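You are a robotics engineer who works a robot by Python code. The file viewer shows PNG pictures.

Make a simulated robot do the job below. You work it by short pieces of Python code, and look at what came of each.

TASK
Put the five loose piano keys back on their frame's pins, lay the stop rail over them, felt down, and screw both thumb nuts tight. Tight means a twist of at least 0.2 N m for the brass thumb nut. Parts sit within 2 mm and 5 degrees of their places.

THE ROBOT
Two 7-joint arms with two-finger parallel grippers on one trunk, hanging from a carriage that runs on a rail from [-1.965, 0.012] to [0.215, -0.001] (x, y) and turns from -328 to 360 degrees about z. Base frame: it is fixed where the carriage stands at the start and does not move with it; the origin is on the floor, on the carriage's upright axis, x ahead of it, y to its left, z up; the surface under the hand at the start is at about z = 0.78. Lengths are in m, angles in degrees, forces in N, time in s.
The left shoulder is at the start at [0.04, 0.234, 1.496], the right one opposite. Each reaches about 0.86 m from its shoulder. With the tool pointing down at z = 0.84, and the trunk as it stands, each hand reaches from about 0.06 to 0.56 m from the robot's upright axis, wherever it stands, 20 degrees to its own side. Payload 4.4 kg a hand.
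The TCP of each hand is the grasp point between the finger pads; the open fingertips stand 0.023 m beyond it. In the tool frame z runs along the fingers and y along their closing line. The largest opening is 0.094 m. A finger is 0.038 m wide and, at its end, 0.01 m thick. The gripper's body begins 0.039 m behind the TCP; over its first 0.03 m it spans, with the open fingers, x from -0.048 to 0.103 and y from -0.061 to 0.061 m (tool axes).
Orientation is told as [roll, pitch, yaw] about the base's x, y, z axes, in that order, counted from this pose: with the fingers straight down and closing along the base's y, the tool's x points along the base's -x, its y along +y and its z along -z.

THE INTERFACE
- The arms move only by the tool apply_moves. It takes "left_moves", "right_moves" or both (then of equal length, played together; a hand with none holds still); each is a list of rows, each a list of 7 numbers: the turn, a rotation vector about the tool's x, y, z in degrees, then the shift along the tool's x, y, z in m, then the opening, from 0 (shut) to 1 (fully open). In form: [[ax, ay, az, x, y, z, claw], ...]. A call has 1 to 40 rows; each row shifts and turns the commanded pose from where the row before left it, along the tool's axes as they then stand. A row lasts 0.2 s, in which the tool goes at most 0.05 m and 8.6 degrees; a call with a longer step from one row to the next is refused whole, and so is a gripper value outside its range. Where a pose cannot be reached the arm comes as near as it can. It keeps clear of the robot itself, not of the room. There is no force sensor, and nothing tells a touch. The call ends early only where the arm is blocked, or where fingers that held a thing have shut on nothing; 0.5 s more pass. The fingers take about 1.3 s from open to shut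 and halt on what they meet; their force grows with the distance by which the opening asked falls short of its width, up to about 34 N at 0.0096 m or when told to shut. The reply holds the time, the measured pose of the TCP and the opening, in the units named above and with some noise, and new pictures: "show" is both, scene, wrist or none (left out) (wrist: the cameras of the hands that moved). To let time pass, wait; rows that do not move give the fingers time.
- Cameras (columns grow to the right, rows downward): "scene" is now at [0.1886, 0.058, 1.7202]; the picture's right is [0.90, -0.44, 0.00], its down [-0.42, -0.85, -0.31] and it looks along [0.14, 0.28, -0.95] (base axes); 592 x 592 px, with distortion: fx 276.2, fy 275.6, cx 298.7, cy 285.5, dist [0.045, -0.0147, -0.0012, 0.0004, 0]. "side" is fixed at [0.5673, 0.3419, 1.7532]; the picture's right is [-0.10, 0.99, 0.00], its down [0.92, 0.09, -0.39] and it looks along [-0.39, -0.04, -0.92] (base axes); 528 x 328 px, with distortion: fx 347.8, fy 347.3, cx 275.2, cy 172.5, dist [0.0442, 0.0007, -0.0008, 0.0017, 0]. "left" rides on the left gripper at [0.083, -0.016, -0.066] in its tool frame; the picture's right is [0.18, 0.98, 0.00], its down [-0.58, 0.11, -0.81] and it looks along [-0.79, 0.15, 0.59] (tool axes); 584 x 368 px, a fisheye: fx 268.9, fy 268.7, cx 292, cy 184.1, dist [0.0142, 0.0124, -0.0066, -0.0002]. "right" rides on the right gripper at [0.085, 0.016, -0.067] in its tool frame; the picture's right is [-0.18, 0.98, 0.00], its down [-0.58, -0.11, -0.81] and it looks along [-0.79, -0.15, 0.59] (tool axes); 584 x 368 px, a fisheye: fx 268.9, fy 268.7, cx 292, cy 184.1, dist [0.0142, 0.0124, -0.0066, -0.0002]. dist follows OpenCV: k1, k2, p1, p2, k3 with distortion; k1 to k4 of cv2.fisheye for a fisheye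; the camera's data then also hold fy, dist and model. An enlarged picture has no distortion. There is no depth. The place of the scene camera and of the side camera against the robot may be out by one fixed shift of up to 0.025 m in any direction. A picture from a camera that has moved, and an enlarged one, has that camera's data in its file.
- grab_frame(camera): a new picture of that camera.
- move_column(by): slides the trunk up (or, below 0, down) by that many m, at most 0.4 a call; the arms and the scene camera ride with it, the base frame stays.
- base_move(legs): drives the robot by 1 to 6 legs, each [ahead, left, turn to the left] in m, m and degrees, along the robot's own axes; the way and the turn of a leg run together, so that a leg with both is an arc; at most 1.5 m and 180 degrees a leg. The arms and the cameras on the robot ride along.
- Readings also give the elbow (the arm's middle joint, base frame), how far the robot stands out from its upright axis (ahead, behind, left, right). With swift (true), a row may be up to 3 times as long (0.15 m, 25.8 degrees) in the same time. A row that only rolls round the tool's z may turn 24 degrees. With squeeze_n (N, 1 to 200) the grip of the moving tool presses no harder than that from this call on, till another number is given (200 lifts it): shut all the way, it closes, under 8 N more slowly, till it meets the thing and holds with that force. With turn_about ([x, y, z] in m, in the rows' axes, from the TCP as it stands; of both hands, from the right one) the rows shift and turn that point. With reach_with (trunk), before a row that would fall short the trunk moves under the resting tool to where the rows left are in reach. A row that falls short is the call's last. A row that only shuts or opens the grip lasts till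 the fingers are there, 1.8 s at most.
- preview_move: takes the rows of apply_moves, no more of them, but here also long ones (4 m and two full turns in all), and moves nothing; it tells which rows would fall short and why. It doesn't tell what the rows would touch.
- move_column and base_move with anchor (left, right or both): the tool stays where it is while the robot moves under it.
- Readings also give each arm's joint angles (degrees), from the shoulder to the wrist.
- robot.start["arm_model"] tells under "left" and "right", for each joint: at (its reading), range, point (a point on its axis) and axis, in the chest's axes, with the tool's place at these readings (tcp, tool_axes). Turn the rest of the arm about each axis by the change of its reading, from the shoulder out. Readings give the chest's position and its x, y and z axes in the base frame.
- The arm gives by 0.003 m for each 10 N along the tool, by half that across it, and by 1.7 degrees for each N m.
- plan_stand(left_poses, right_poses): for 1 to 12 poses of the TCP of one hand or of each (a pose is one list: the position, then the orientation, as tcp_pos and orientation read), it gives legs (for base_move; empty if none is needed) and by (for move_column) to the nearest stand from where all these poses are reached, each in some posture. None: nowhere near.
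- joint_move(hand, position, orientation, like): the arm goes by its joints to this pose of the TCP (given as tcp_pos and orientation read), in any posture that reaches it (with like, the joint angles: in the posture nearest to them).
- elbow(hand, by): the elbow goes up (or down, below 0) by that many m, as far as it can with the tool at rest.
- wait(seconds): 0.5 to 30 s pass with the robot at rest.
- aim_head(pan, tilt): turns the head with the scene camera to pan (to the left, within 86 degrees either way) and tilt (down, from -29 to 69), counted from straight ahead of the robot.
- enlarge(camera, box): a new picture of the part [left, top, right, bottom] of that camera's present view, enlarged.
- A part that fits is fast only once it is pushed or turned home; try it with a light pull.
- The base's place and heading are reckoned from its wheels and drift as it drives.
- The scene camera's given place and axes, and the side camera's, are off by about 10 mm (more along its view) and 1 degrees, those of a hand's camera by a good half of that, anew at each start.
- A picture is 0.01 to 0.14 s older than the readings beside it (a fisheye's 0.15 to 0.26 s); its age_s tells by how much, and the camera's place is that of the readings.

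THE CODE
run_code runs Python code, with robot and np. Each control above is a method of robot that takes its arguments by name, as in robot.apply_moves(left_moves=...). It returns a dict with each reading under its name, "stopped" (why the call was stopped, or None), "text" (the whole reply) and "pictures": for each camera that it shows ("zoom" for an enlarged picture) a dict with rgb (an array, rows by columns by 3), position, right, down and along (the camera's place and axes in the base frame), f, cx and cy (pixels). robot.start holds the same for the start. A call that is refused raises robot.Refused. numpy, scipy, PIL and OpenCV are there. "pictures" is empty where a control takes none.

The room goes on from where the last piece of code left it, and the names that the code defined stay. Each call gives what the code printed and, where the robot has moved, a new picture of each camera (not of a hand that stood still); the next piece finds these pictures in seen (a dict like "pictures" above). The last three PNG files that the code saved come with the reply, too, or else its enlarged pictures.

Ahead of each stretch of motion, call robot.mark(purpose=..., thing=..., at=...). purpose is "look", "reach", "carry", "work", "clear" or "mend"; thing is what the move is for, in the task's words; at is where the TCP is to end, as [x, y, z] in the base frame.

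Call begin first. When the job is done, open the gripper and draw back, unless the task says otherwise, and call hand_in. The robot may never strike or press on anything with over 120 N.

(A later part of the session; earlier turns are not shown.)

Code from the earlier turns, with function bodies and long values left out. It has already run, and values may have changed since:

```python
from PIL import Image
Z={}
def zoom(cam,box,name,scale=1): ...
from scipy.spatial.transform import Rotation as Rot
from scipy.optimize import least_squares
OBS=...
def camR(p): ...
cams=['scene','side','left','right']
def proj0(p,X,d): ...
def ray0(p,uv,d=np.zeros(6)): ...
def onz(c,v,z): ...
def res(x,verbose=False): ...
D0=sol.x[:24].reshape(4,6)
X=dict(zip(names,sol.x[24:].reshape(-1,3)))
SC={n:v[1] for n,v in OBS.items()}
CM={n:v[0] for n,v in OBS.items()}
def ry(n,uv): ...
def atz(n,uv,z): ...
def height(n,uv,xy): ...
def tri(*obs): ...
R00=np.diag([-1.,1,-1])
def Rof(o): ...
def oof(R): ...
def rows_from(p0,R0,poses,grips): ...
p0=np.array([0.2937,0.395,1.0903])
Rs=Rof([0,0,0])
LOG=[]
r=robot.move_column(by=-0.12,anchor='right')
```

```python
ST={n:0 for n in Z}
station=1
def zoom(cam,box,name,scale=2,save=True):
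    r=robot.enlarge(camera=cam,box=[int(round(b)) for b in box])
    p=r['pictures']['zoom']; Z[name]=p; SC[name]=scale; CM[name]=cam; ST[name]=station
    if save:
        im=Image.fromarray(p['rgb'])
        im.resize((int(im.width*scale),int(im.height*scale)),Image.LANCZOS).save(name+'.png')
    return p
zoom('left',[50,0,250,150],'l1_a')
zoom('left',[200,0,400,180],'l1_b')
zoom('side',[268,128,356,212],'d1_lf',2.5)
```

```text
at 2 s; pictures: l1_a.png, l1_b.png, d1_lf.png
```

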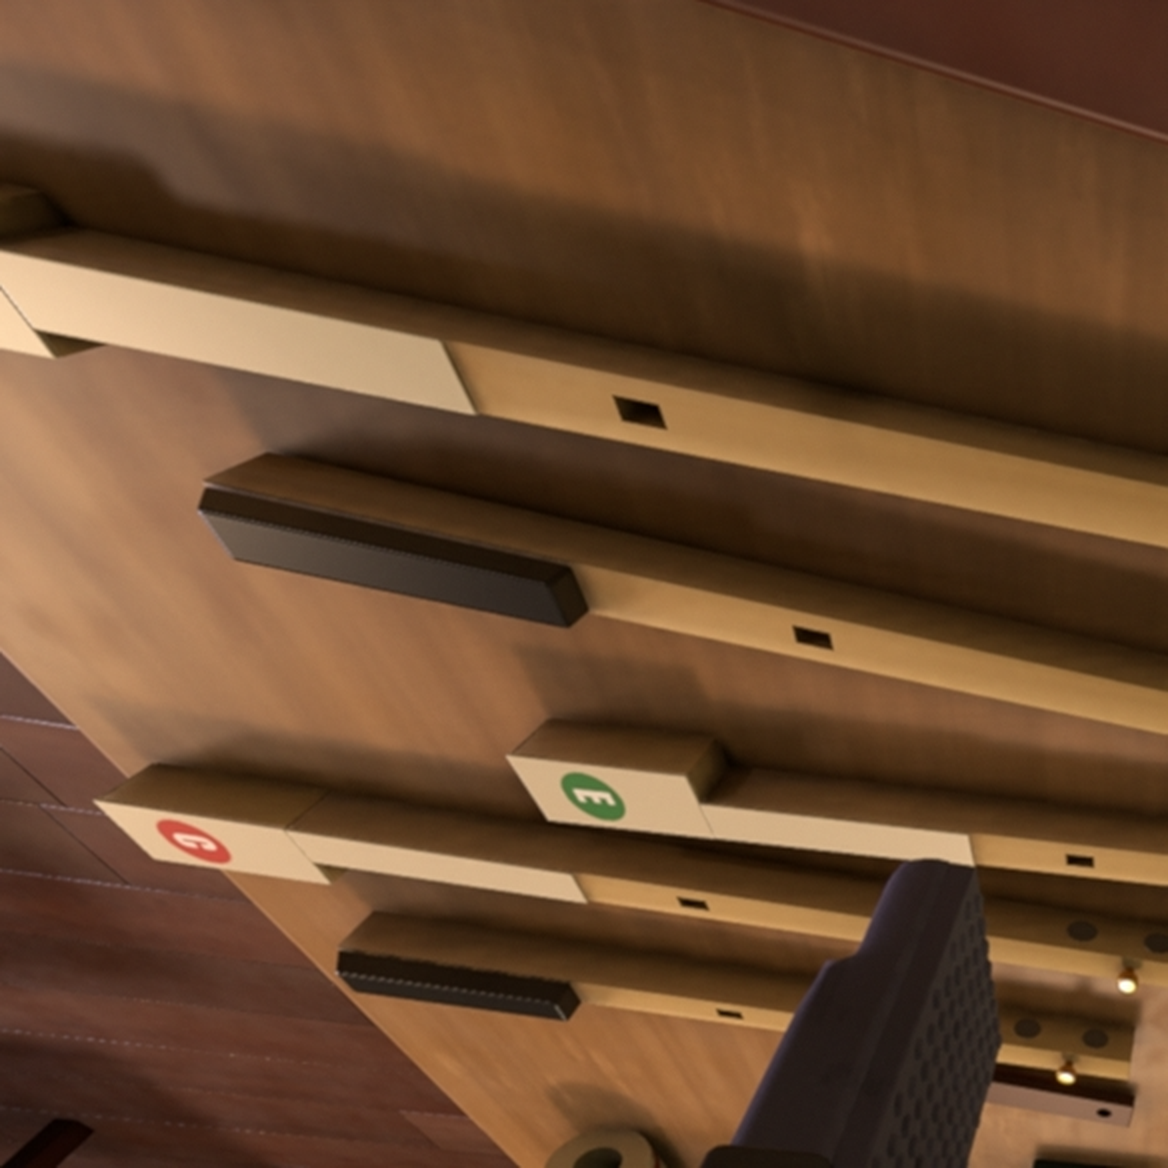

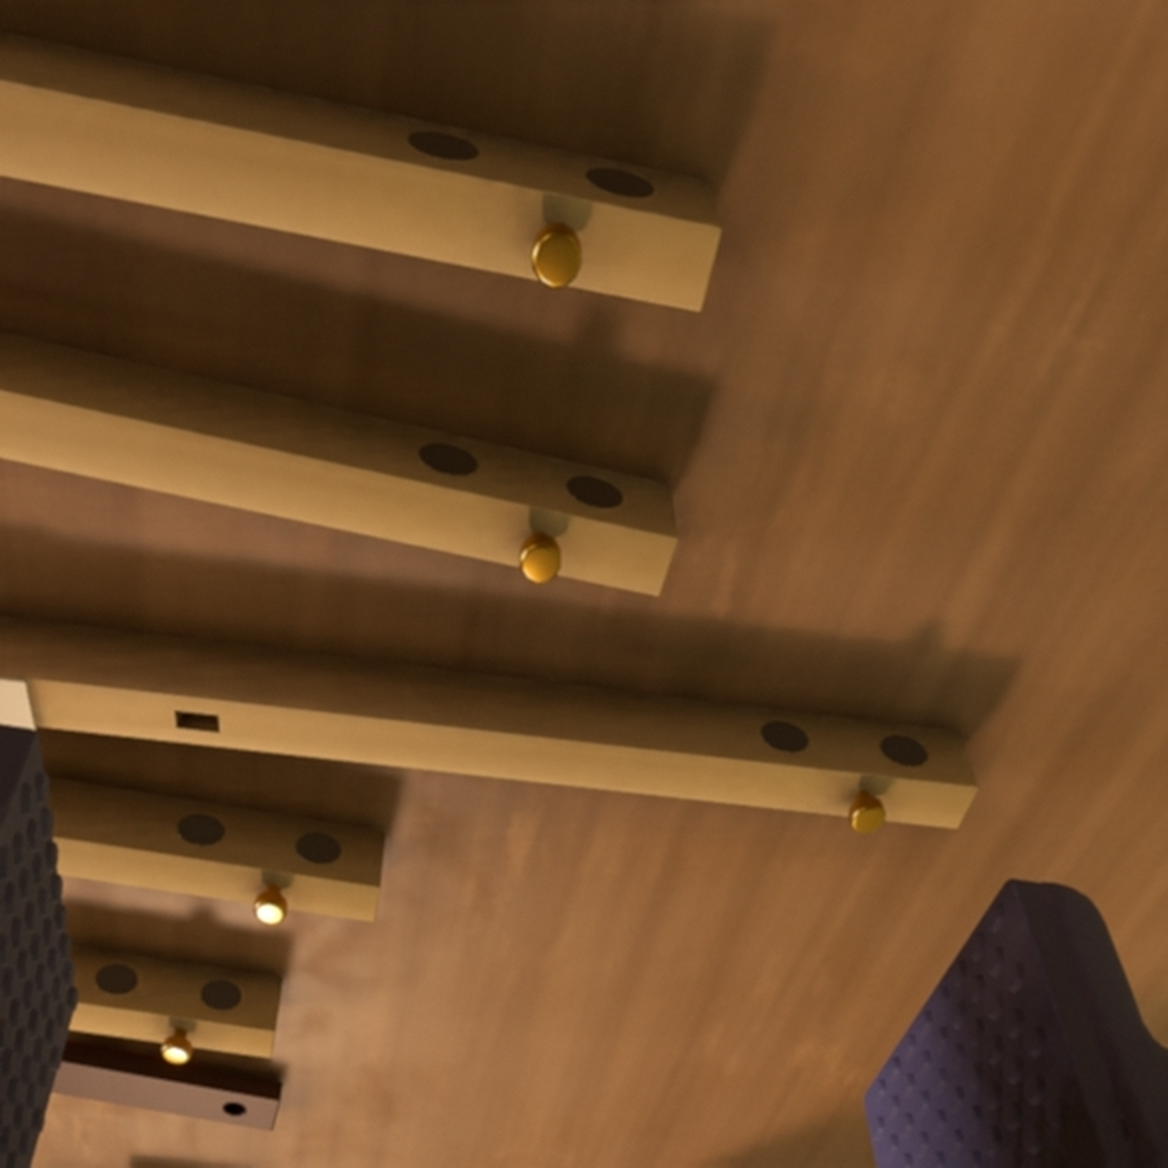

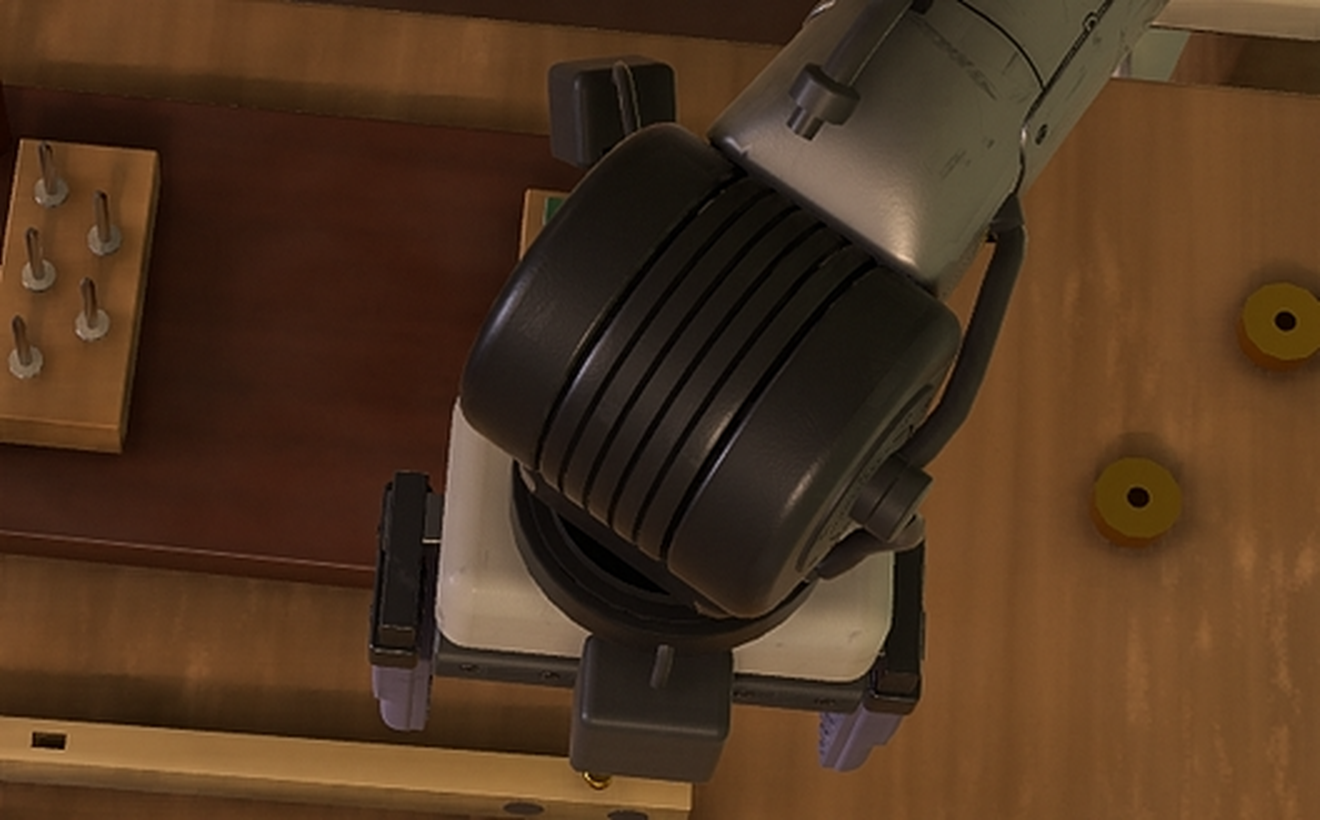

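```python
zoom('scene',[212,300,310,398],'s1_frame')
zoom('scene',[200,205,300,305],'s1_back')
zoom('scene',[285,250,395,360],'s1_keys')
```

```text
at 2 s; pictures: s1_frame.png, s1_back.png, s1_keys.png
```

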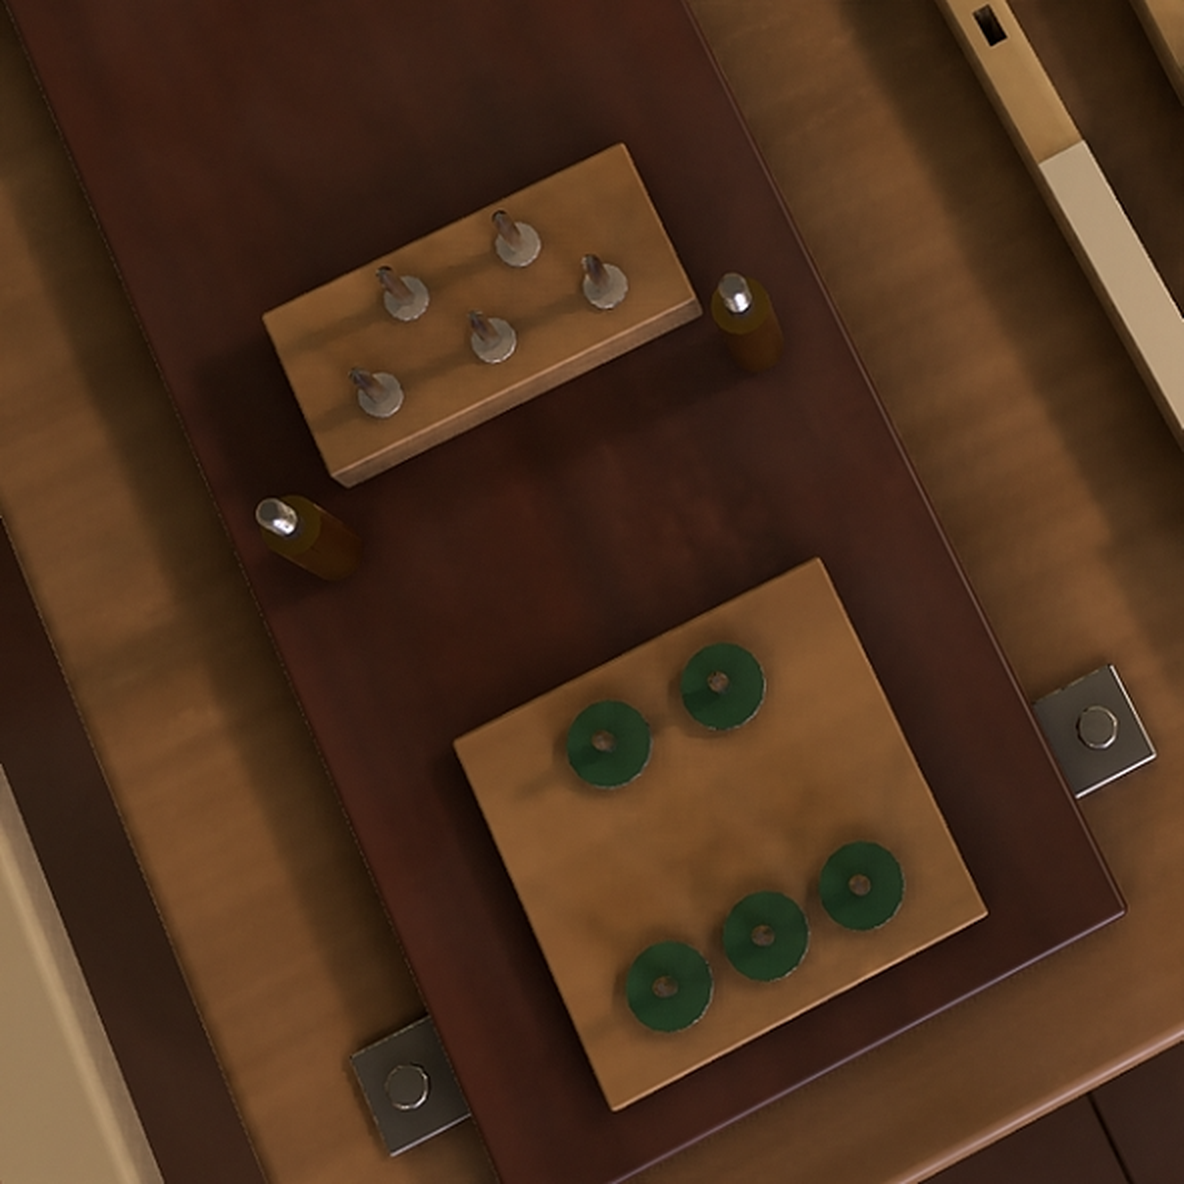

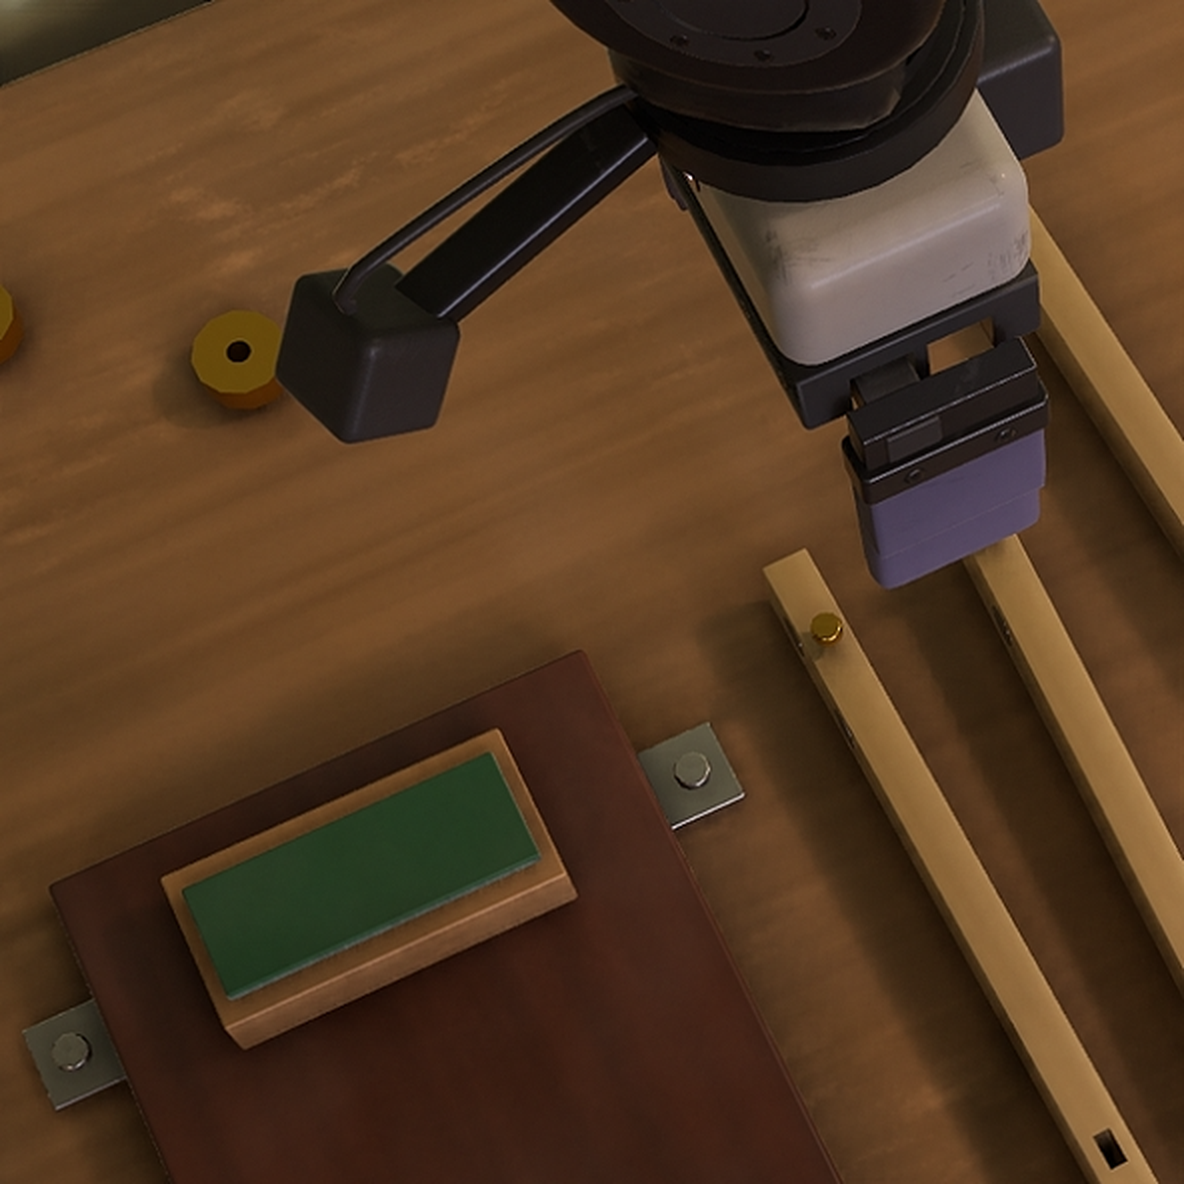

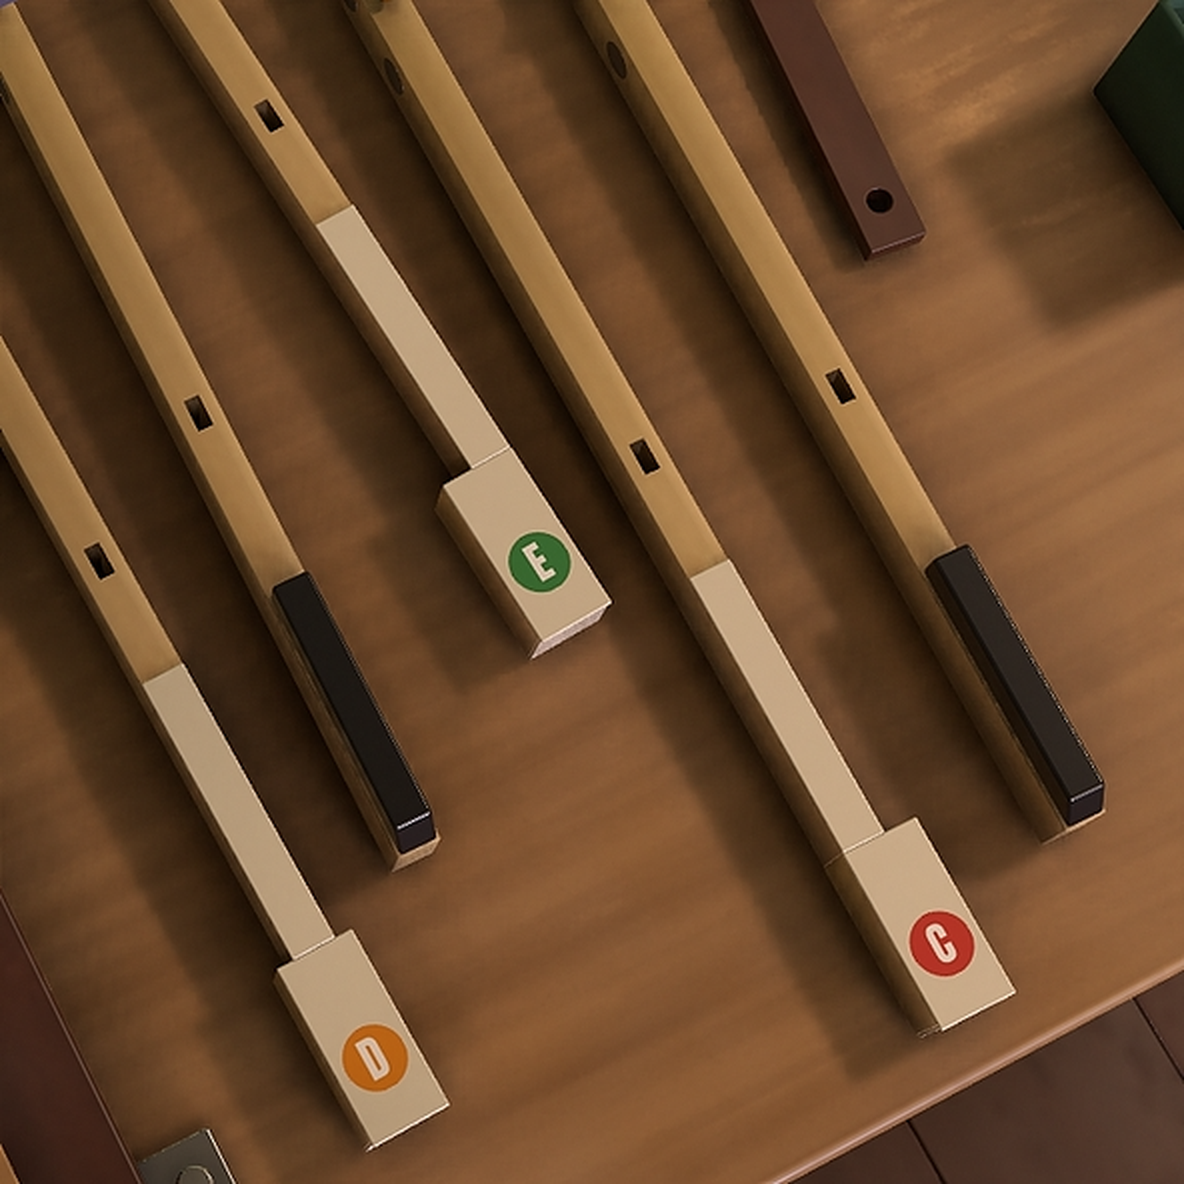

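```python
O={n:dict(v[2]) for n,v in OBS.items()}
O['l1_a']=dict(Ds=(639,412),B1s=(813,637),Es=(1080,861),Cs=(693,903),B2s=(729,1014),El=(592,796),Cl=(193,841),R2=(1104,1112),Dh2=(55,358))
O['l1_b']=dict(Es=(197,721),Dt1=(721,228),Dt2=(701,311),B1t1=(677,538),B1t2=(660,596),Ct1=(380,887),Ct2=(374,921),R2=(234,1108),Et1=(977,786),Et2=(958,828))
O['d_k4'].update(Et1=(1183,333),Et2=(1185,396))
O['l0_b'].update(Et1=(919,621),Et2=(906,659))
O['s1_frame']=dict(Ds=(990,24),br1=(1097,727),br2=(407,1086),P1=(272,513),P2=(733,288),bC=(380,395),bD=(493,340),bE=(605,286),b1=(406,298),b2=(518,244),
   fC=(669,986),fD=(766,936),fE=(862,885),f1=(609,744),f2=(723,686),F1=(454,744),F2=(820,558),F3=(987,913),F4=(614,1109),G1=(263,317),G2=(624,143),G3=(696,297),G4=(333,474))
O['s1_back']=dict(N2=(238,351),br3=(692,770),Dc=(826,626),Dt1=(764,569),Dt2=(805,548),Ds=(1110,1148),fs1=(914,475),fs2=(1005,434),br4=(70,1052))
O['s_back'].update(br4=(285,1039))
O['s1_keys']=dict(Ds=(98,561),B1s=(199,412),Es=(268,116),Cs=(645,456),B2s=(841,386),R1=(879,200),Dl=(375,1058),El=(539,562),Cl=(941,943),Dh1=(276,968),Dh2=(352,930),Dh3=(449,1104),Dh4=(372,1145))
O['l0_f1']=dict(hp1=(577,1068),hp2=(979,1091),tpm=(756,207),tmm=(800,522))
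O['l0_f2']=dict(hp3=(343,1011),hp4=(660,1030),tpp=(424,227),tmp=(246,495))
O['d_lf']=dict(hm1=(322,454),hm2=(465,466),hm3=(815,497),hm4=(960,511),tmm=(240,592),tmp=(941,658))
O['d1_lf']=dict(hm1=(469,667),hm2=(551,675),hm3=(744,692),hm4=(824,701),tmm=(423,730),tmp=(821,768))
O['s_lf']=dict(fs1=(640,894),fs2=(790,825))
HAND={}
def setstation(s,r):
    HAND[s]=(np.array(r['left_tcp_pos'],float),Rof(r['left_orientation']),r['left_finger_gap'])
setstation(0,robot.start); setstation(1,LOG[0])
Rc_nom=Rof([0,0,0]).T@camR(Z['l1_a']); pc_nom=np.array([0.0833,-0.0163,-0.0665])
TP0=np.array([0.04,0.022,0.024,-0.034,0.012,0.013,-0.024,0.0185,0.0005]) # a,b,c,d,e,h,k,w,bump
TPs=np.array([.01,.01,.01,.01,.01,.002,.003,.0007,.0005])
def toolpt(k,T,gap):
    a,b,c,d,e,h,kk,w,bu=T
    if k[:2] in('hp','hm'): return np.array([c if k[1]=='p' else -c,[-a,-b,b,a][int(k[2])-1],d])
    if k[:2]=='fs': return np.array([e if k[2]=='1' else -e,-(gap/2+h),kk])
    if k[:2]=='gs': return np.array([e if k[2]=='1' else -e,(gap/2+h),kk])
    return np.array([w if k[1]=='p' else -w,(gap/2+bu)*(1 if k[2]=='p' else -1),0.023])
def istool(k): return k[:2] in('hp','hm','fs','gs') or k in('tpp','tpm','tmp','tmm')
GROUPS=[['Ds','B1s','Es','Cs','B2s','Dt1','Dt2','B1t1','B1t2','Ct1','Ct2','B2t1','B2t2','Et1','Et2'],['br1','br2','br3','br4'],['Dl','El','Cl'],['N1','N2'],['R1','R2'],['F1','F2','F3','F4'],['G1','G2','G3','G4'],['P1','P2'],['bC','bD','bE','b1','b2'],['fC','fD','fE','f1','f2'],['tC','tD','tE'],['t1','t2']]
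def pin(p,c,R,Xs):
    q=(np.asarray(Xs)-c)@R
    return np.stack([p['f']*q[...,0]/q[...,2]+p['cx'],p['f']*q[...,1]/q[...,2]+p['cy']],-1)
CAL=dict(D=D0.copy(),T=TP0.copy(),H={}); CAL['D'][2]=0
def handpose(s,H=None):
    H=CAL['H'] if H is None else H
    p,R,g=HAND[s]; h=H.get(s,np.zeros(6))
    return p+h[:3],Rot.from_rotvec(h[3:]).as_matrix()@R,g
def campose(n,D=None,H=None):
    D=CAL['D'] if D is None else D
    d=D[cams.index(CM[n])]; p=Z[n]
    if CM[n]=='left':
        ph,Rh,_=handpose(ST[n],H)
        return ph+Rh@(pc_nom+d[:3]),Rh@Rot.from_rotvec(d[3:]).as_matrix()@Rc_nom
    return p['position']+d[:3],Rot.from_rotvec(d[3:]).as_matrix()@camR(p)
def ry(n,uv):
    c,R=campose(n); p=Z[n]; uv=np.array(uv)/SC[n]
    return c,R@np.array([(uv[0]-p['cx'])/p['f'],(uv[1]-p['cy'])/p['f'],1])
def prj(n,Xs): return pin(Z[n],*campose(n),Xs)*SC[n]
def bundle(verbose=True):
    global X
    for n,o in O.items():
        for k,uv in o.items():
            if not istool(k) and k not in X: X[k]=atz(n,uv,0.81)
    nm=sorted({k for o in O.values() for k in o if not istool(k)}); sts=sorted({ST[n] for n in O})
    def unpack(x):
        D=x[:24].reshape(4,6);T=x[24:33];H=dict(zip(sts,x[33:33+6*len(sts)].reshape(-1,6)));XX=dict(zip(nm,x[33+6*len(sts):].reshape(-1,3)))
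        return D,T,H,XX
    def res(x,vb=False):
        D,T,H,XX=unpack(x); r=[]
        for n,o in O.items():
            ks=list(o); ph,Rh,g=handpose(ST[n],H)
            P=np.array([ph+Rh@toolpt(k,T,g) if istool(k) else XX[k] for k in ks])
            c,R=campose(n,D,H)
            e=pin(Z[n],c,R,P)-np.array([o[k] for k in ks])/SC[n]
            depth=np.abs((P-c)@R[:,2]); mm=np.array([0.0005 if k in('tpp','tpm','tmp','tmm') else 0.0002 if (k[-1]=='c' or k[0] in 'FGP' or k[:2]=='Dh') else 0.00007 for k in ks])
            sg=np.hypot(0.3,Z[n]['f']*mm/depth)
            e=e/sg[:,None]
            if vb and np.abs(e).max()>2.2: print(n,np.abs(e).max().round(2),ks[np.abs(e).max(1).argmax()])
            r.append(e.ravel())
        for i in range(4): r+=[D[i,:3]/(0.015 if i<2 else 0.007),D[i,3:]/np.radians(0.8 if i<2 else 0.5)]
        r.append((T-TP0)/TPs)
        for s in sts: r+=[H[s][:3]/0.0005,H[s][3:]/np.radians(0.1)]
        for g in GROUPS:
            zs=np.array([XX[k][2] for k in g if k in XX])
            if len(zs)>1: r.append((zs-zs.mean())/0.0001)
        return np.concatenate(r)
    x0=np.r_[CAL['D'].ravel(),CAL['T'],np.concatenate([CAL['H'].get(s,np.zeros(6)) for s in sts]),np.array([X[k] for k in nm]).ravel()]
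    sol=least_squares(res,x0,x_scale=0.01,max_nfev=12)
    D,T,H,XX=unpack(sol.x); CAL['D']=D;CAL['T']=T;CAL['H'].update(H);X.update(XX)
    rr=res(sol.x,verbose); sd=np.sqrt(np.diag(np.linalg.inv(sol.jac.T@sol.jac)))
    if verbose:
        print('rms',np.sqrt((rr**2).mean())); print(np.c_[D[:,:3]*1000,np.degrees(D[:,3:])].round(2)); print('sd left',sd[12:15]*1000,np.degrees(sd[15:18]));print('T',T)
        for s in sts: print(s,(H[s][:3]*1000).round(2),np.degrees(H[s][3:]).round(2))
import time; t=time.time(); bundle(); print(time.time()-t)
for k in ['Cs','Ct1','Ct2','Cl','Ds','Es','B1s','B2s','bC','bD','bE','b1','b2','fC','fD','fE','f1','f2','P1','P2','R1','R2','N1','N2']: print(k,X[k])
```

```text
d_frame 4.04 F2
d_rail 2.26 B2t1
s1_frame 2.57 G2
s1_keys 2.2 Ds
d1_lf 2.37 hm2
rms 0.7666839049066917
[[ -1.86 -12.27  -8.83   0.19  -0.61  -0.89]
 [  0.68   1.97 -21.36  -0.01  -0.12  -0.11]
 [ 13.51  -1.64  -8.51  -0.45  -0.08  -0.39]
 [  1.12  -0.84  -4.49   0.19   0.38  -0.6 ]]
sd left [0.2197 0.1191 0.4094] [0.048  0.079  0.0692]
T [ 0.0393  0.0216  0.0271 -0.0488  0.0101  0.0139 -0.0307  0.0188  0.0011]
0 [ 0.38  0.1  -0.81] [0.14 0.02 0.02]
1 [-0.38 -0.09  0.87] [ 0.15 -0.06  0.02]
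2.245424509048462
Cs [0.4277 0.2001 0.801 ]
Ct1 [0.4254 0.3841 0.801 ]
Ct2 [0.438  0.3838 0.8009]
Cl [0.4292 0.0477 0.8027]
Ds [0.2789 0.2421 0.8011]
Es [0.3827 0.3388 0.801 ]
B1s [0.3229 0.2676 0.801 ]
B2s [0.4873 0.1929 0.801 ]
bC [0.1124 0.2228 0.8192]
bD [0.1406 0.2226 0.8192]
bE [0.169  0.2223 0.8192]
b1 [0.1266 0.2407 0.8192]
b2 [0.1549 0.2406 0.8192]
fC [0.116  0.0767 0.8086]
fD [0.1395 0.0764 0.8086]
fE [0.1631 0.0763 0.8086]
f1 [0.1258 0.1295 0.8086]
f2 [0.154  0.1294 0.8086]
P1 [0.0866 0.1989 0.8687]
P2 [0.1946 0.1979 0.8686]
R1 [0.5318 0.239  0.789 ]
R2 [0.5442 0.3463 0.7891]
N1 [0.1068 0.5985 0.793 ]
N2 [0.1691 0.5542 0.793 ]
at 2 s; pictures: none, as the robot has not moved
```

```python
from scipy.spatial.transform import Slerp
CMD=dict(p=np.array([0.2938,0.3955,0.9702]),R=Rof([-0.03,0,0]),g=1.0)
def plan(wps,step=0.04,turn=7.0,blend=0.03,nmin=1,start=None):
    """wps: list of (pos, R); smooth eased path through them"""
    P=[CMD['p'] if start is None else start[0]]+[np.array(w[0],float) for w in wps]; Rs=[CMD['R'] if start is None else start[1]]+[w[1] for w in wps]
    L=[max(np.linalg.norm(P[i+1]-P[i])/step,Rot.from_matrix(Rs[i].T@Rs[i+1]).magnitude()*57.296/turn,1e-6) for i in range(len(wps))]
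    S=np.r_[0,np.cumsum(L)]; sl=Slerp(S,Rot.from_matrix(np.array(Rs))); P=np.array(P)
    def lin(s): return np.array([np.interp(s,S,P[:,j]) for j in range(3)])
    def pos(s):
        for i in range(1,len(S)-1):
            b=min(blend/step,L[i-1]/2,L[i]/2)
            if abs(s-S[i])<b:
                u=(s-S[i]+b)/(2*b); return (1-u)**2*lin(S[i]-b)+2*u*(1-u)*P[i]+u*u*lin(S[i]+b)
        return lin(s)
    n=nmin
    while True:
        w=np.array([min(1,(i+0.8)/2.2,(n-1-i+0.6)/2.6) for i in range(n)])
        if w.sum()>=S[-1]: break
        n+=1
    ss=np.minimum(np.cumsum(w)/w.sum()*S[-1],S[-1])
    return [(pos(s),sl(s).as_matrix()) for s in ss]
def brief(r):
    e=np.array(r['left_tcp_pos'])-CMD['p']; eo=Rot.from_matrix(Rof(r['left_orientation'])@CMD['R'].T).as_rotvec(degrees=True)
    print('st',station,'t',r['time_s'],'stop',r['stopped'],'tcp',r['left_tcp_pos'],r['left_orientation'],'gap',r['left_finger_gap'],'err mm',(e*1000).round(1),'deg',eo.round(2))
    print('   q',r['left_joint angles'],'elbow',r['left_elbow'],'chest z',r['chest position'][2],'out',r['stands out'])
CMDS={}
def run(poses,grips,**kw):
    global station
    rows=rows_from(CMD['p'],CMD['R'],poses,grips)
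    r=robot.apply_moves(left_moves=rows,**kw); LOG.append(r)
    CMD['p'],CMD['R']=poses[-1]; CMD['g']=grips[-1]
    station+=1; setstation(station,r); CMDS[station]=(CMD['p'].copy(),CMD['R'].copy()); brief(r)
    if r['stopped']: print(r['text'])
    return r
def go(wps,g=None,kw={},**k):
    poses=plan(wps,**k); g=CMD['g'] if g is None else g
    return run(poses,[g]*len(poses),**kw)
def Y(yaw,roll=0,pitch=0): return Rof([roll,pitch,yaw])
def keyaxis(k):
    d=(X[k+'t1']+X[k+'t2'])/2-X[k+'s']; d[2]=0; d/=np.linalg.norm(d); return d,np.degrees(np.arctan2(d[1],d[0]))
d,yw=keyaxis('C'); g=X['Cs']+0.048*d; print(g,yw)
robot.mark(purpose='reach',thing='piano key C',at=[float(g[0]),float(g[1]),0.811])
r=go([([g[0],g[1],0.88],Y(yw-4)),([g[0],g[1],0.842],Y(yw))],g=0.027/0.094)
print(r['text'])
```

```text
[0.4287 0.2481 0.801 ] 88.74380645435924
st 2 t 6.0 stop None tcp [0.4304, 0.2474, 0.8421] [0.0, -0.2, 88.9] gap 0.0265 err mm [ 1.7 -0.7  0.1] deg [ 0.2  -0.    0.16]
   q [6.1, 13.4, -13.4, 90.5, 14.2, -93.4, 102.1] elbow [0.1095, 0.3134, 1.0171] chest z 1.3755 out [0.57, 0.094, 0.381, 0.308]
time_s: 6.0
left_tcp_pos: [0.4304, 0.2474, 0.8421]
left_orientation: [0.0, -0.2, 88.9]
left_finger_gap: 0.0265
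left_joint angles: [6.1, 13.4, -13.4, 90.5, 14.2, -93.4, 102.1]
left_elbow: [0.1095, 0.3134, 1.0171]
right_tcp_pos: [0.5173, 0.0231, 1.0613]
right_orientation: [0.0, 0.0, 0.0]
right_finger_gap: 0.0941
right_joint angles: [47.6, 3.2, -53.5, 83.9, 40.8, -109.6, 57.2]
right_elbow: [0.333, -0.2311, 1.1401]
left joints allow a turn about the tool's z of: [320.0, -90.0]
trunk travel left (down, up): [-0.513, 0.257]
robot x, y, heading: [-0.0032, -0.0025, 0.0]
stands out: [0.57, 0.094, 0.381, 0.308]
chest position: [-0.0006, -0.0003, 1.3755]
chest axes: [[1.0, 0.0, 0.0], [0.0, 1.0, 0.0], [0.0, 0.0, 1.0]]
head pan, tilt: [63.7, 71.7]
at 6 s; pictures: scene, left, side
```

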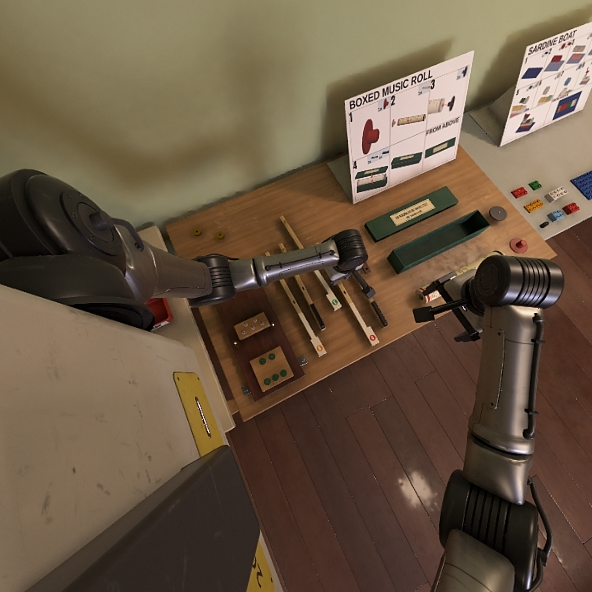

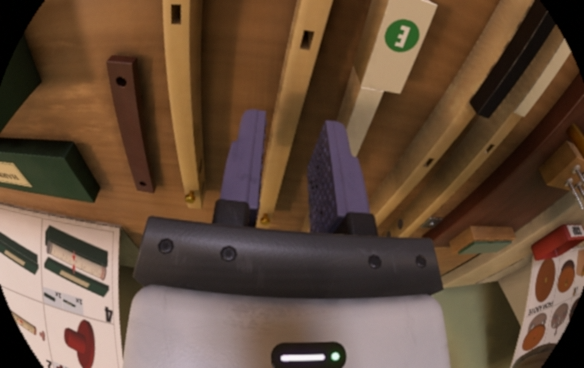

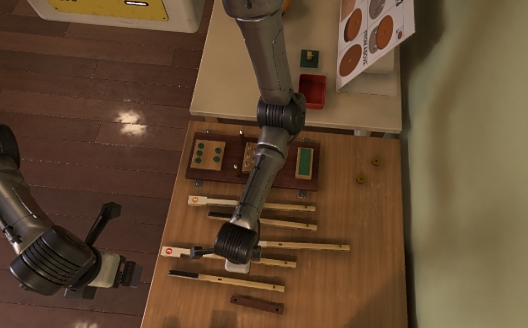

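```python
zoom('left',[210,0,450,240],'l2_a')
zoom('left',[80,0,310,280],'l2_b')
zoom('side',[240,125,340,200],'d2_back',2.5)
```

```text
at 6 s; pictures: l2_a.png, l2_b.png, d2_back.png
```

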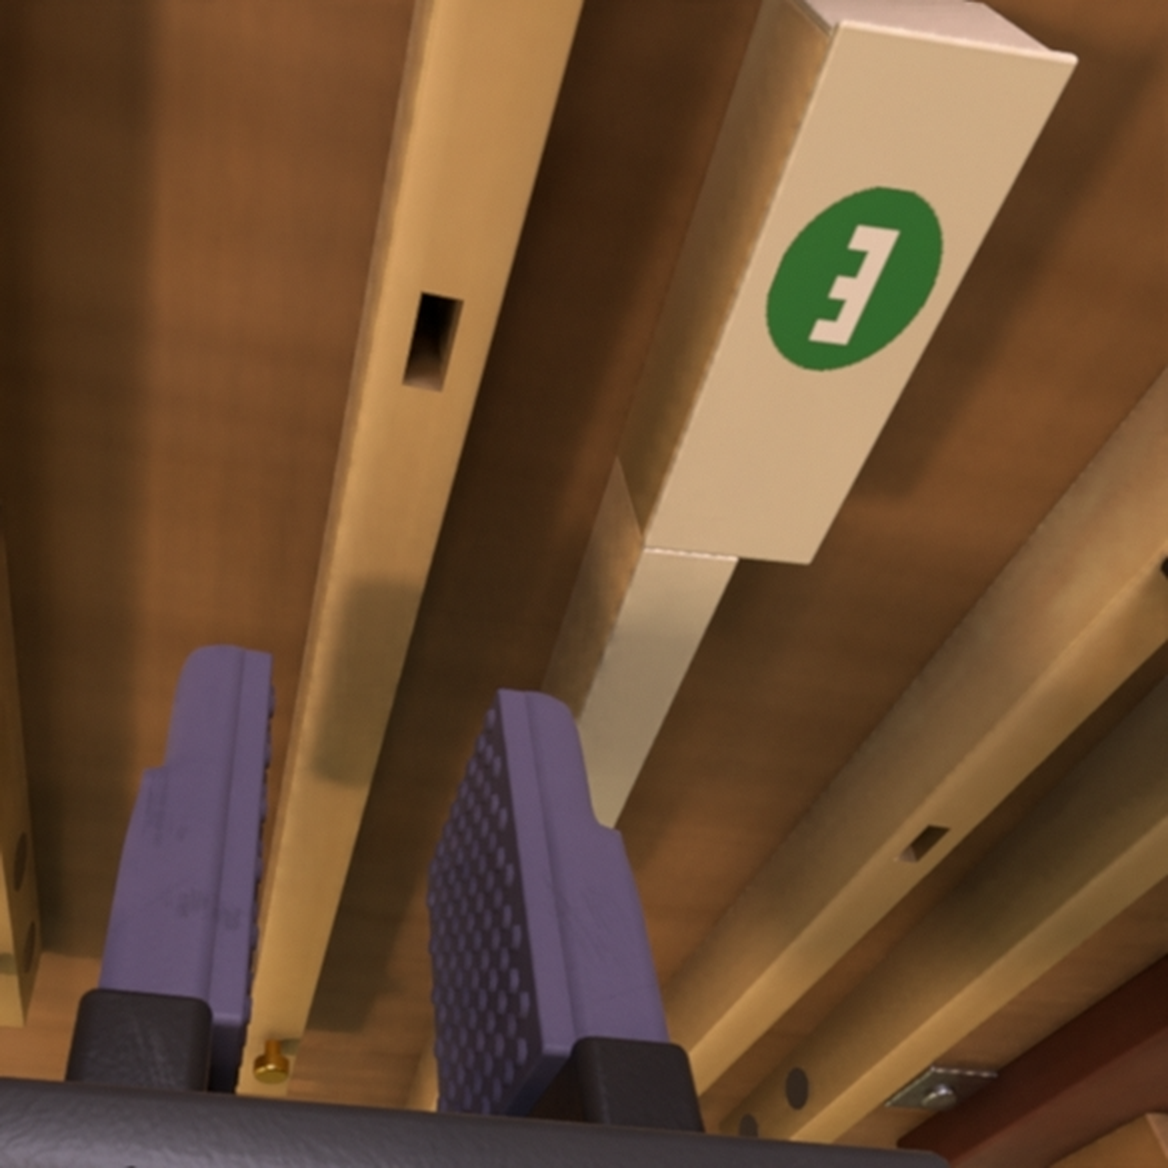

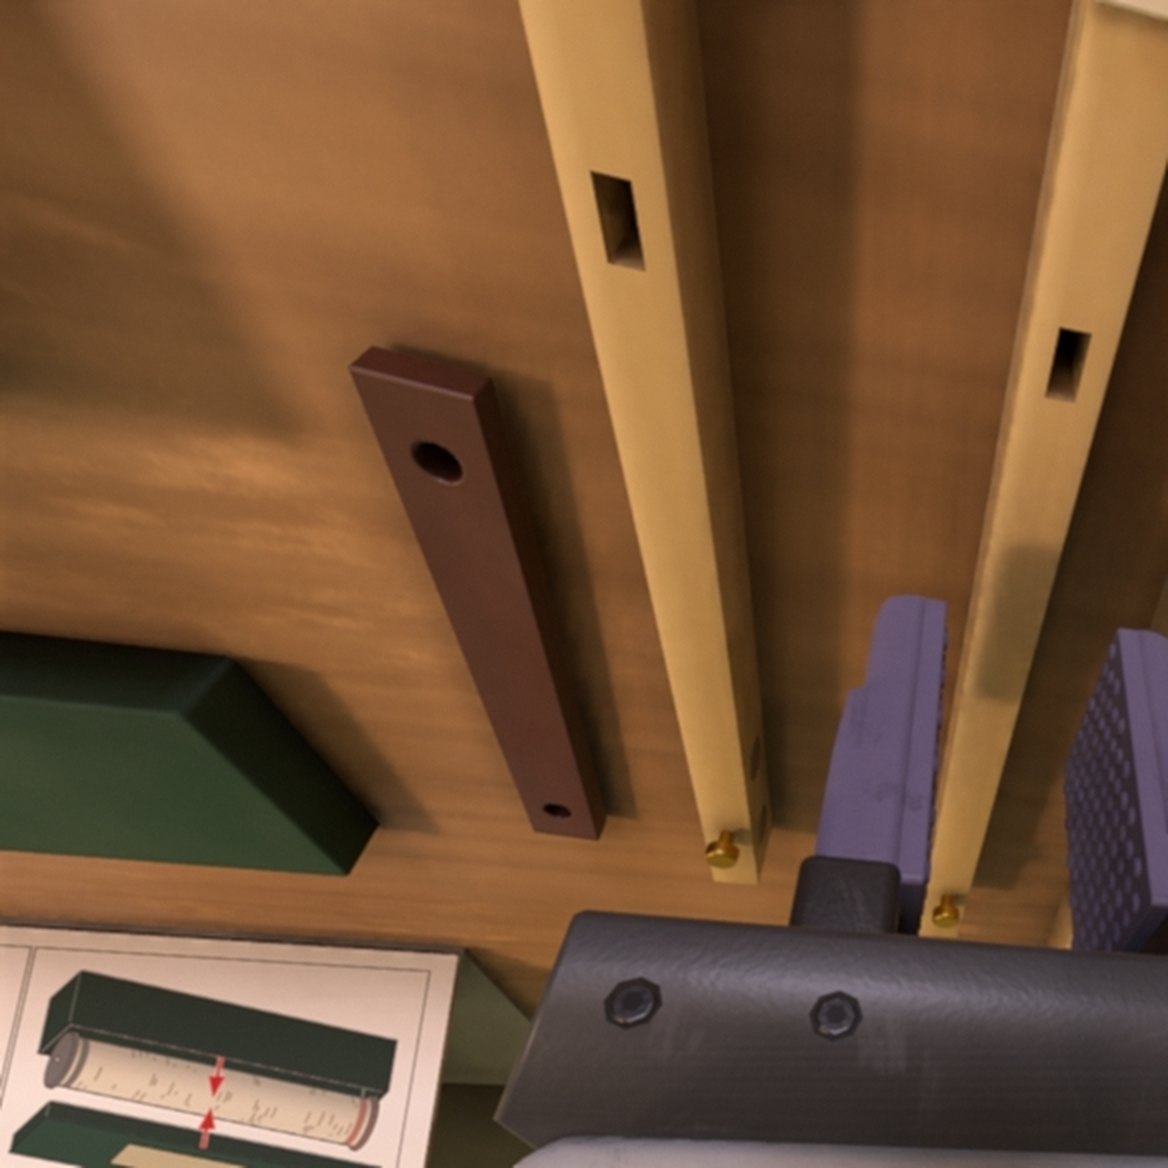

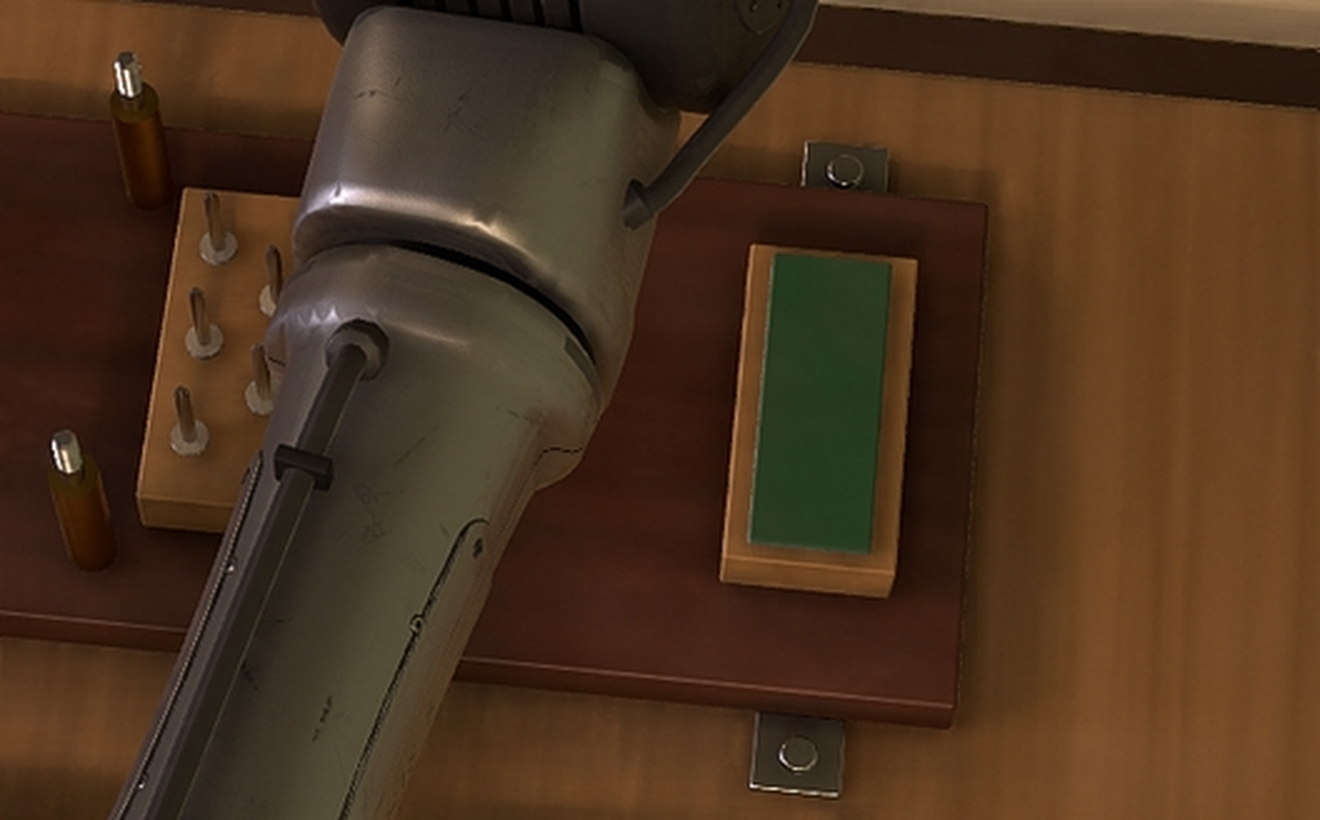

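```python
def qc(*c):
    c=[np.r_[a,1.] for a in c]; v=np.cross(np.cross(c[0],c[2]),np.cross(c[1],c[3])); return tuple(v[:2]/v[2])
O['l2_a']=dict(Cs=qc((422,292),(464,299),(442,391),(402,384)),El=(853,283),B1s=qc((928,825),(951,828),(917,863),(895,860)),tpm=(271,654),tpp=(499,689),br3=(940,1097),Ct1=(288,1098))
O['l2_b']=dict(Cs=qc((1059,327),(1091,333),(1075,402),(1045,396)),B2s=qc((590,170),(632,180),(646,271),(607,262)),R1=(437,463),R2=(557,811),B2t2=(714,880),B2t1=(757,884),hp1=(633,1002),hp2=(836,1015))
O['d2_back']=dict(br3=(798,753),br4=(845,170),K1=(891,264),K2=(870,549),K3=(750,539),K4=(775,253))
O['s1_back'].update(K1=(182,889),K2=(492,751),K3=(539,855),K4=(228,996))
del O['d_frame']['F2']
for n in ('l2_a','l2_b'):
    for k,uv in O[n].items():
        if not istool(k): print(n,k,(prj(n,X[k])-uv).round(1))
bundle()
def intool(P,s=None):
    p,R,_=handpose(station if s is None else s); return (np.asarray(P)-p)@R
for k in ['Cs','Ct1','Ct2','Cl','Ds','Es','B1s','B2s','bC','bD','bE','b1','b2','fC','fD','fE','f1','f2','P1','P2','K1','K2','K3','K4']: print(k,X[k])
print(intool(X['Cs']),intool((X['Ct1']+X['Ct2'])/2))
print([atz('l2_a',u,X['Cs'][2]) for u in ((422,292),(464,299),(442,391),(402,384))])
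```

```text
l2_a Cs [19.5 22.9]
l2_a El [15.5 27. ]
l2_a B1s [ 5.1 10.7]
l2_a br3 [1.4 7.3]
l2_a Ct1 [3.  2.5]
l2_b Cs [15.3 17.2]
l2_b B2s [22.7 18.9]
l2_b R1 [17.8  9.7]
l2_b R2 [8.8 4.1]
l2_b B2t2 [7.4 4.6]
l2_b B2t1 [6.9 4.5]
s_keysB 3.02 Ct1
d_frame 3.91 G2
d_rail 2.43 B2t1
s1_frame 2.54 G2
l2_a 3.25 Ct1
rms 0.7686824666769093
[[ -0.95 -13.93  -7.9    0.21  -0.62  -0.79]
 [  1.07   1.72 -19.86  -0.01  -0.18  -0.01]
 [ 13.51  -1.68  -8.45  -0.46  -0.09  -0.4 ]
 [  2.37  -1.8   -4.79   0.21   0.31  -0.51]]
sd left [0.205  0.1071 0.3773] [0.0411 0.0643 0.0633]
T [ 0.0394  0.0216  0.027  -0.0487  0.0101  0.0146 -0.0315  0.0189  0.0011]
0 [ 0.86 -0.4  -0.74] [0.13 0.02 0.1 ]
1 [ 0.17 -0.55  0.72] [ 0.13 -0.05  0.09]
2 [-1.04  0.97  0.08] [-0.04  0.07 -0.15]
Cs [0.429  0.1994 0.8003]
Ct1 [0.4261 0.3839 0.8005]
Ct2 [0.439  0.3835 0.8003]
Cl [0.4308 0.0467 0.8019]
Ds [0.2798 0.2413 0.8004]
Es [0.3836 0.3384 0.8004]
B1s [0.3239 0.267  0.8004]
B2s [0.4887 0.1923 0.8004]
bC [0.113  0.2217 0.8184]
bD [0.1412 0.2215 0.8184]
bE [0.1697 0.2213 0.8184]
b1 [0.1272 0.2396 0.8184]
b2 [0.1556 0.2396 0.8184]
fC [0.1168 0.0752 0.8077]
fD [0.1405 0.0751 0.8077]
fE [0.1641 0.075  0.8077]
f1 [0.1266 0.1282 0.8077]
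f2 [0.1549 0.1282 0.8077]
P1 [0.0872 0.1976 0.868 ]
P2 [0.1954 0.1969 0.868 ]
K1 [0.1007 0.402  0.8187]
K2 [0.1844 0.4012 0.8193]
K3 [0.1839 0.3703 0.8181]
K4 [0.1004 0.3708 0.8183]
[ 0.0491 -0.0008  0.0417] [-0.1353 -0.0003  0.0422]
[array([0.4312, 0.1947, 0.8003]), array([0.4267, 0.1946, 0.8003]), array([0.4268, 0.2043, 0.8003]), array([0.4315, 0.2043, 0.8003])]
at 6 s; pictures: none, as the robot has not moved
```

```python
def rel(dt=(0,0,0),rz=0):
    return CMD['p']+CMD['R']@np.array(dt,float), CMD['R']@Rot.from_euler('z',rz,degrees=True).as_matrix()
def down_grip(target,sq=20,step=0.014):
    poses=plan([target],step=step)
    return run(poses+[poses[-1]]*2,[CMD['g']]*(len(poses)+1)+[0.0],squeeze_n=sq)
r=down_grip(rel((0.0005,-0.0007,0.0317),-0.15))
zoom('left',[200,0,400,230],'l3_a')
```

```text
st 3 t 8.4 stop None tcp [0.4306, 0.2476, 0.8105] [0.1, -0.3, 88.8] gap 0.0122 err mm [1.2 0.  0.2] deg [ 0.3   0.09 -0.09]
   q [6.5, 12.5, -13.8, 84.3, 13.4, -87.9, 101.0] elbow [0.1167, 0.3089, 1.0153] chest z 1.3755 out [0.57, 0.094, 0.375, 0.308]
at 8 s; pictures: scene, left, side, l3_a.png
```

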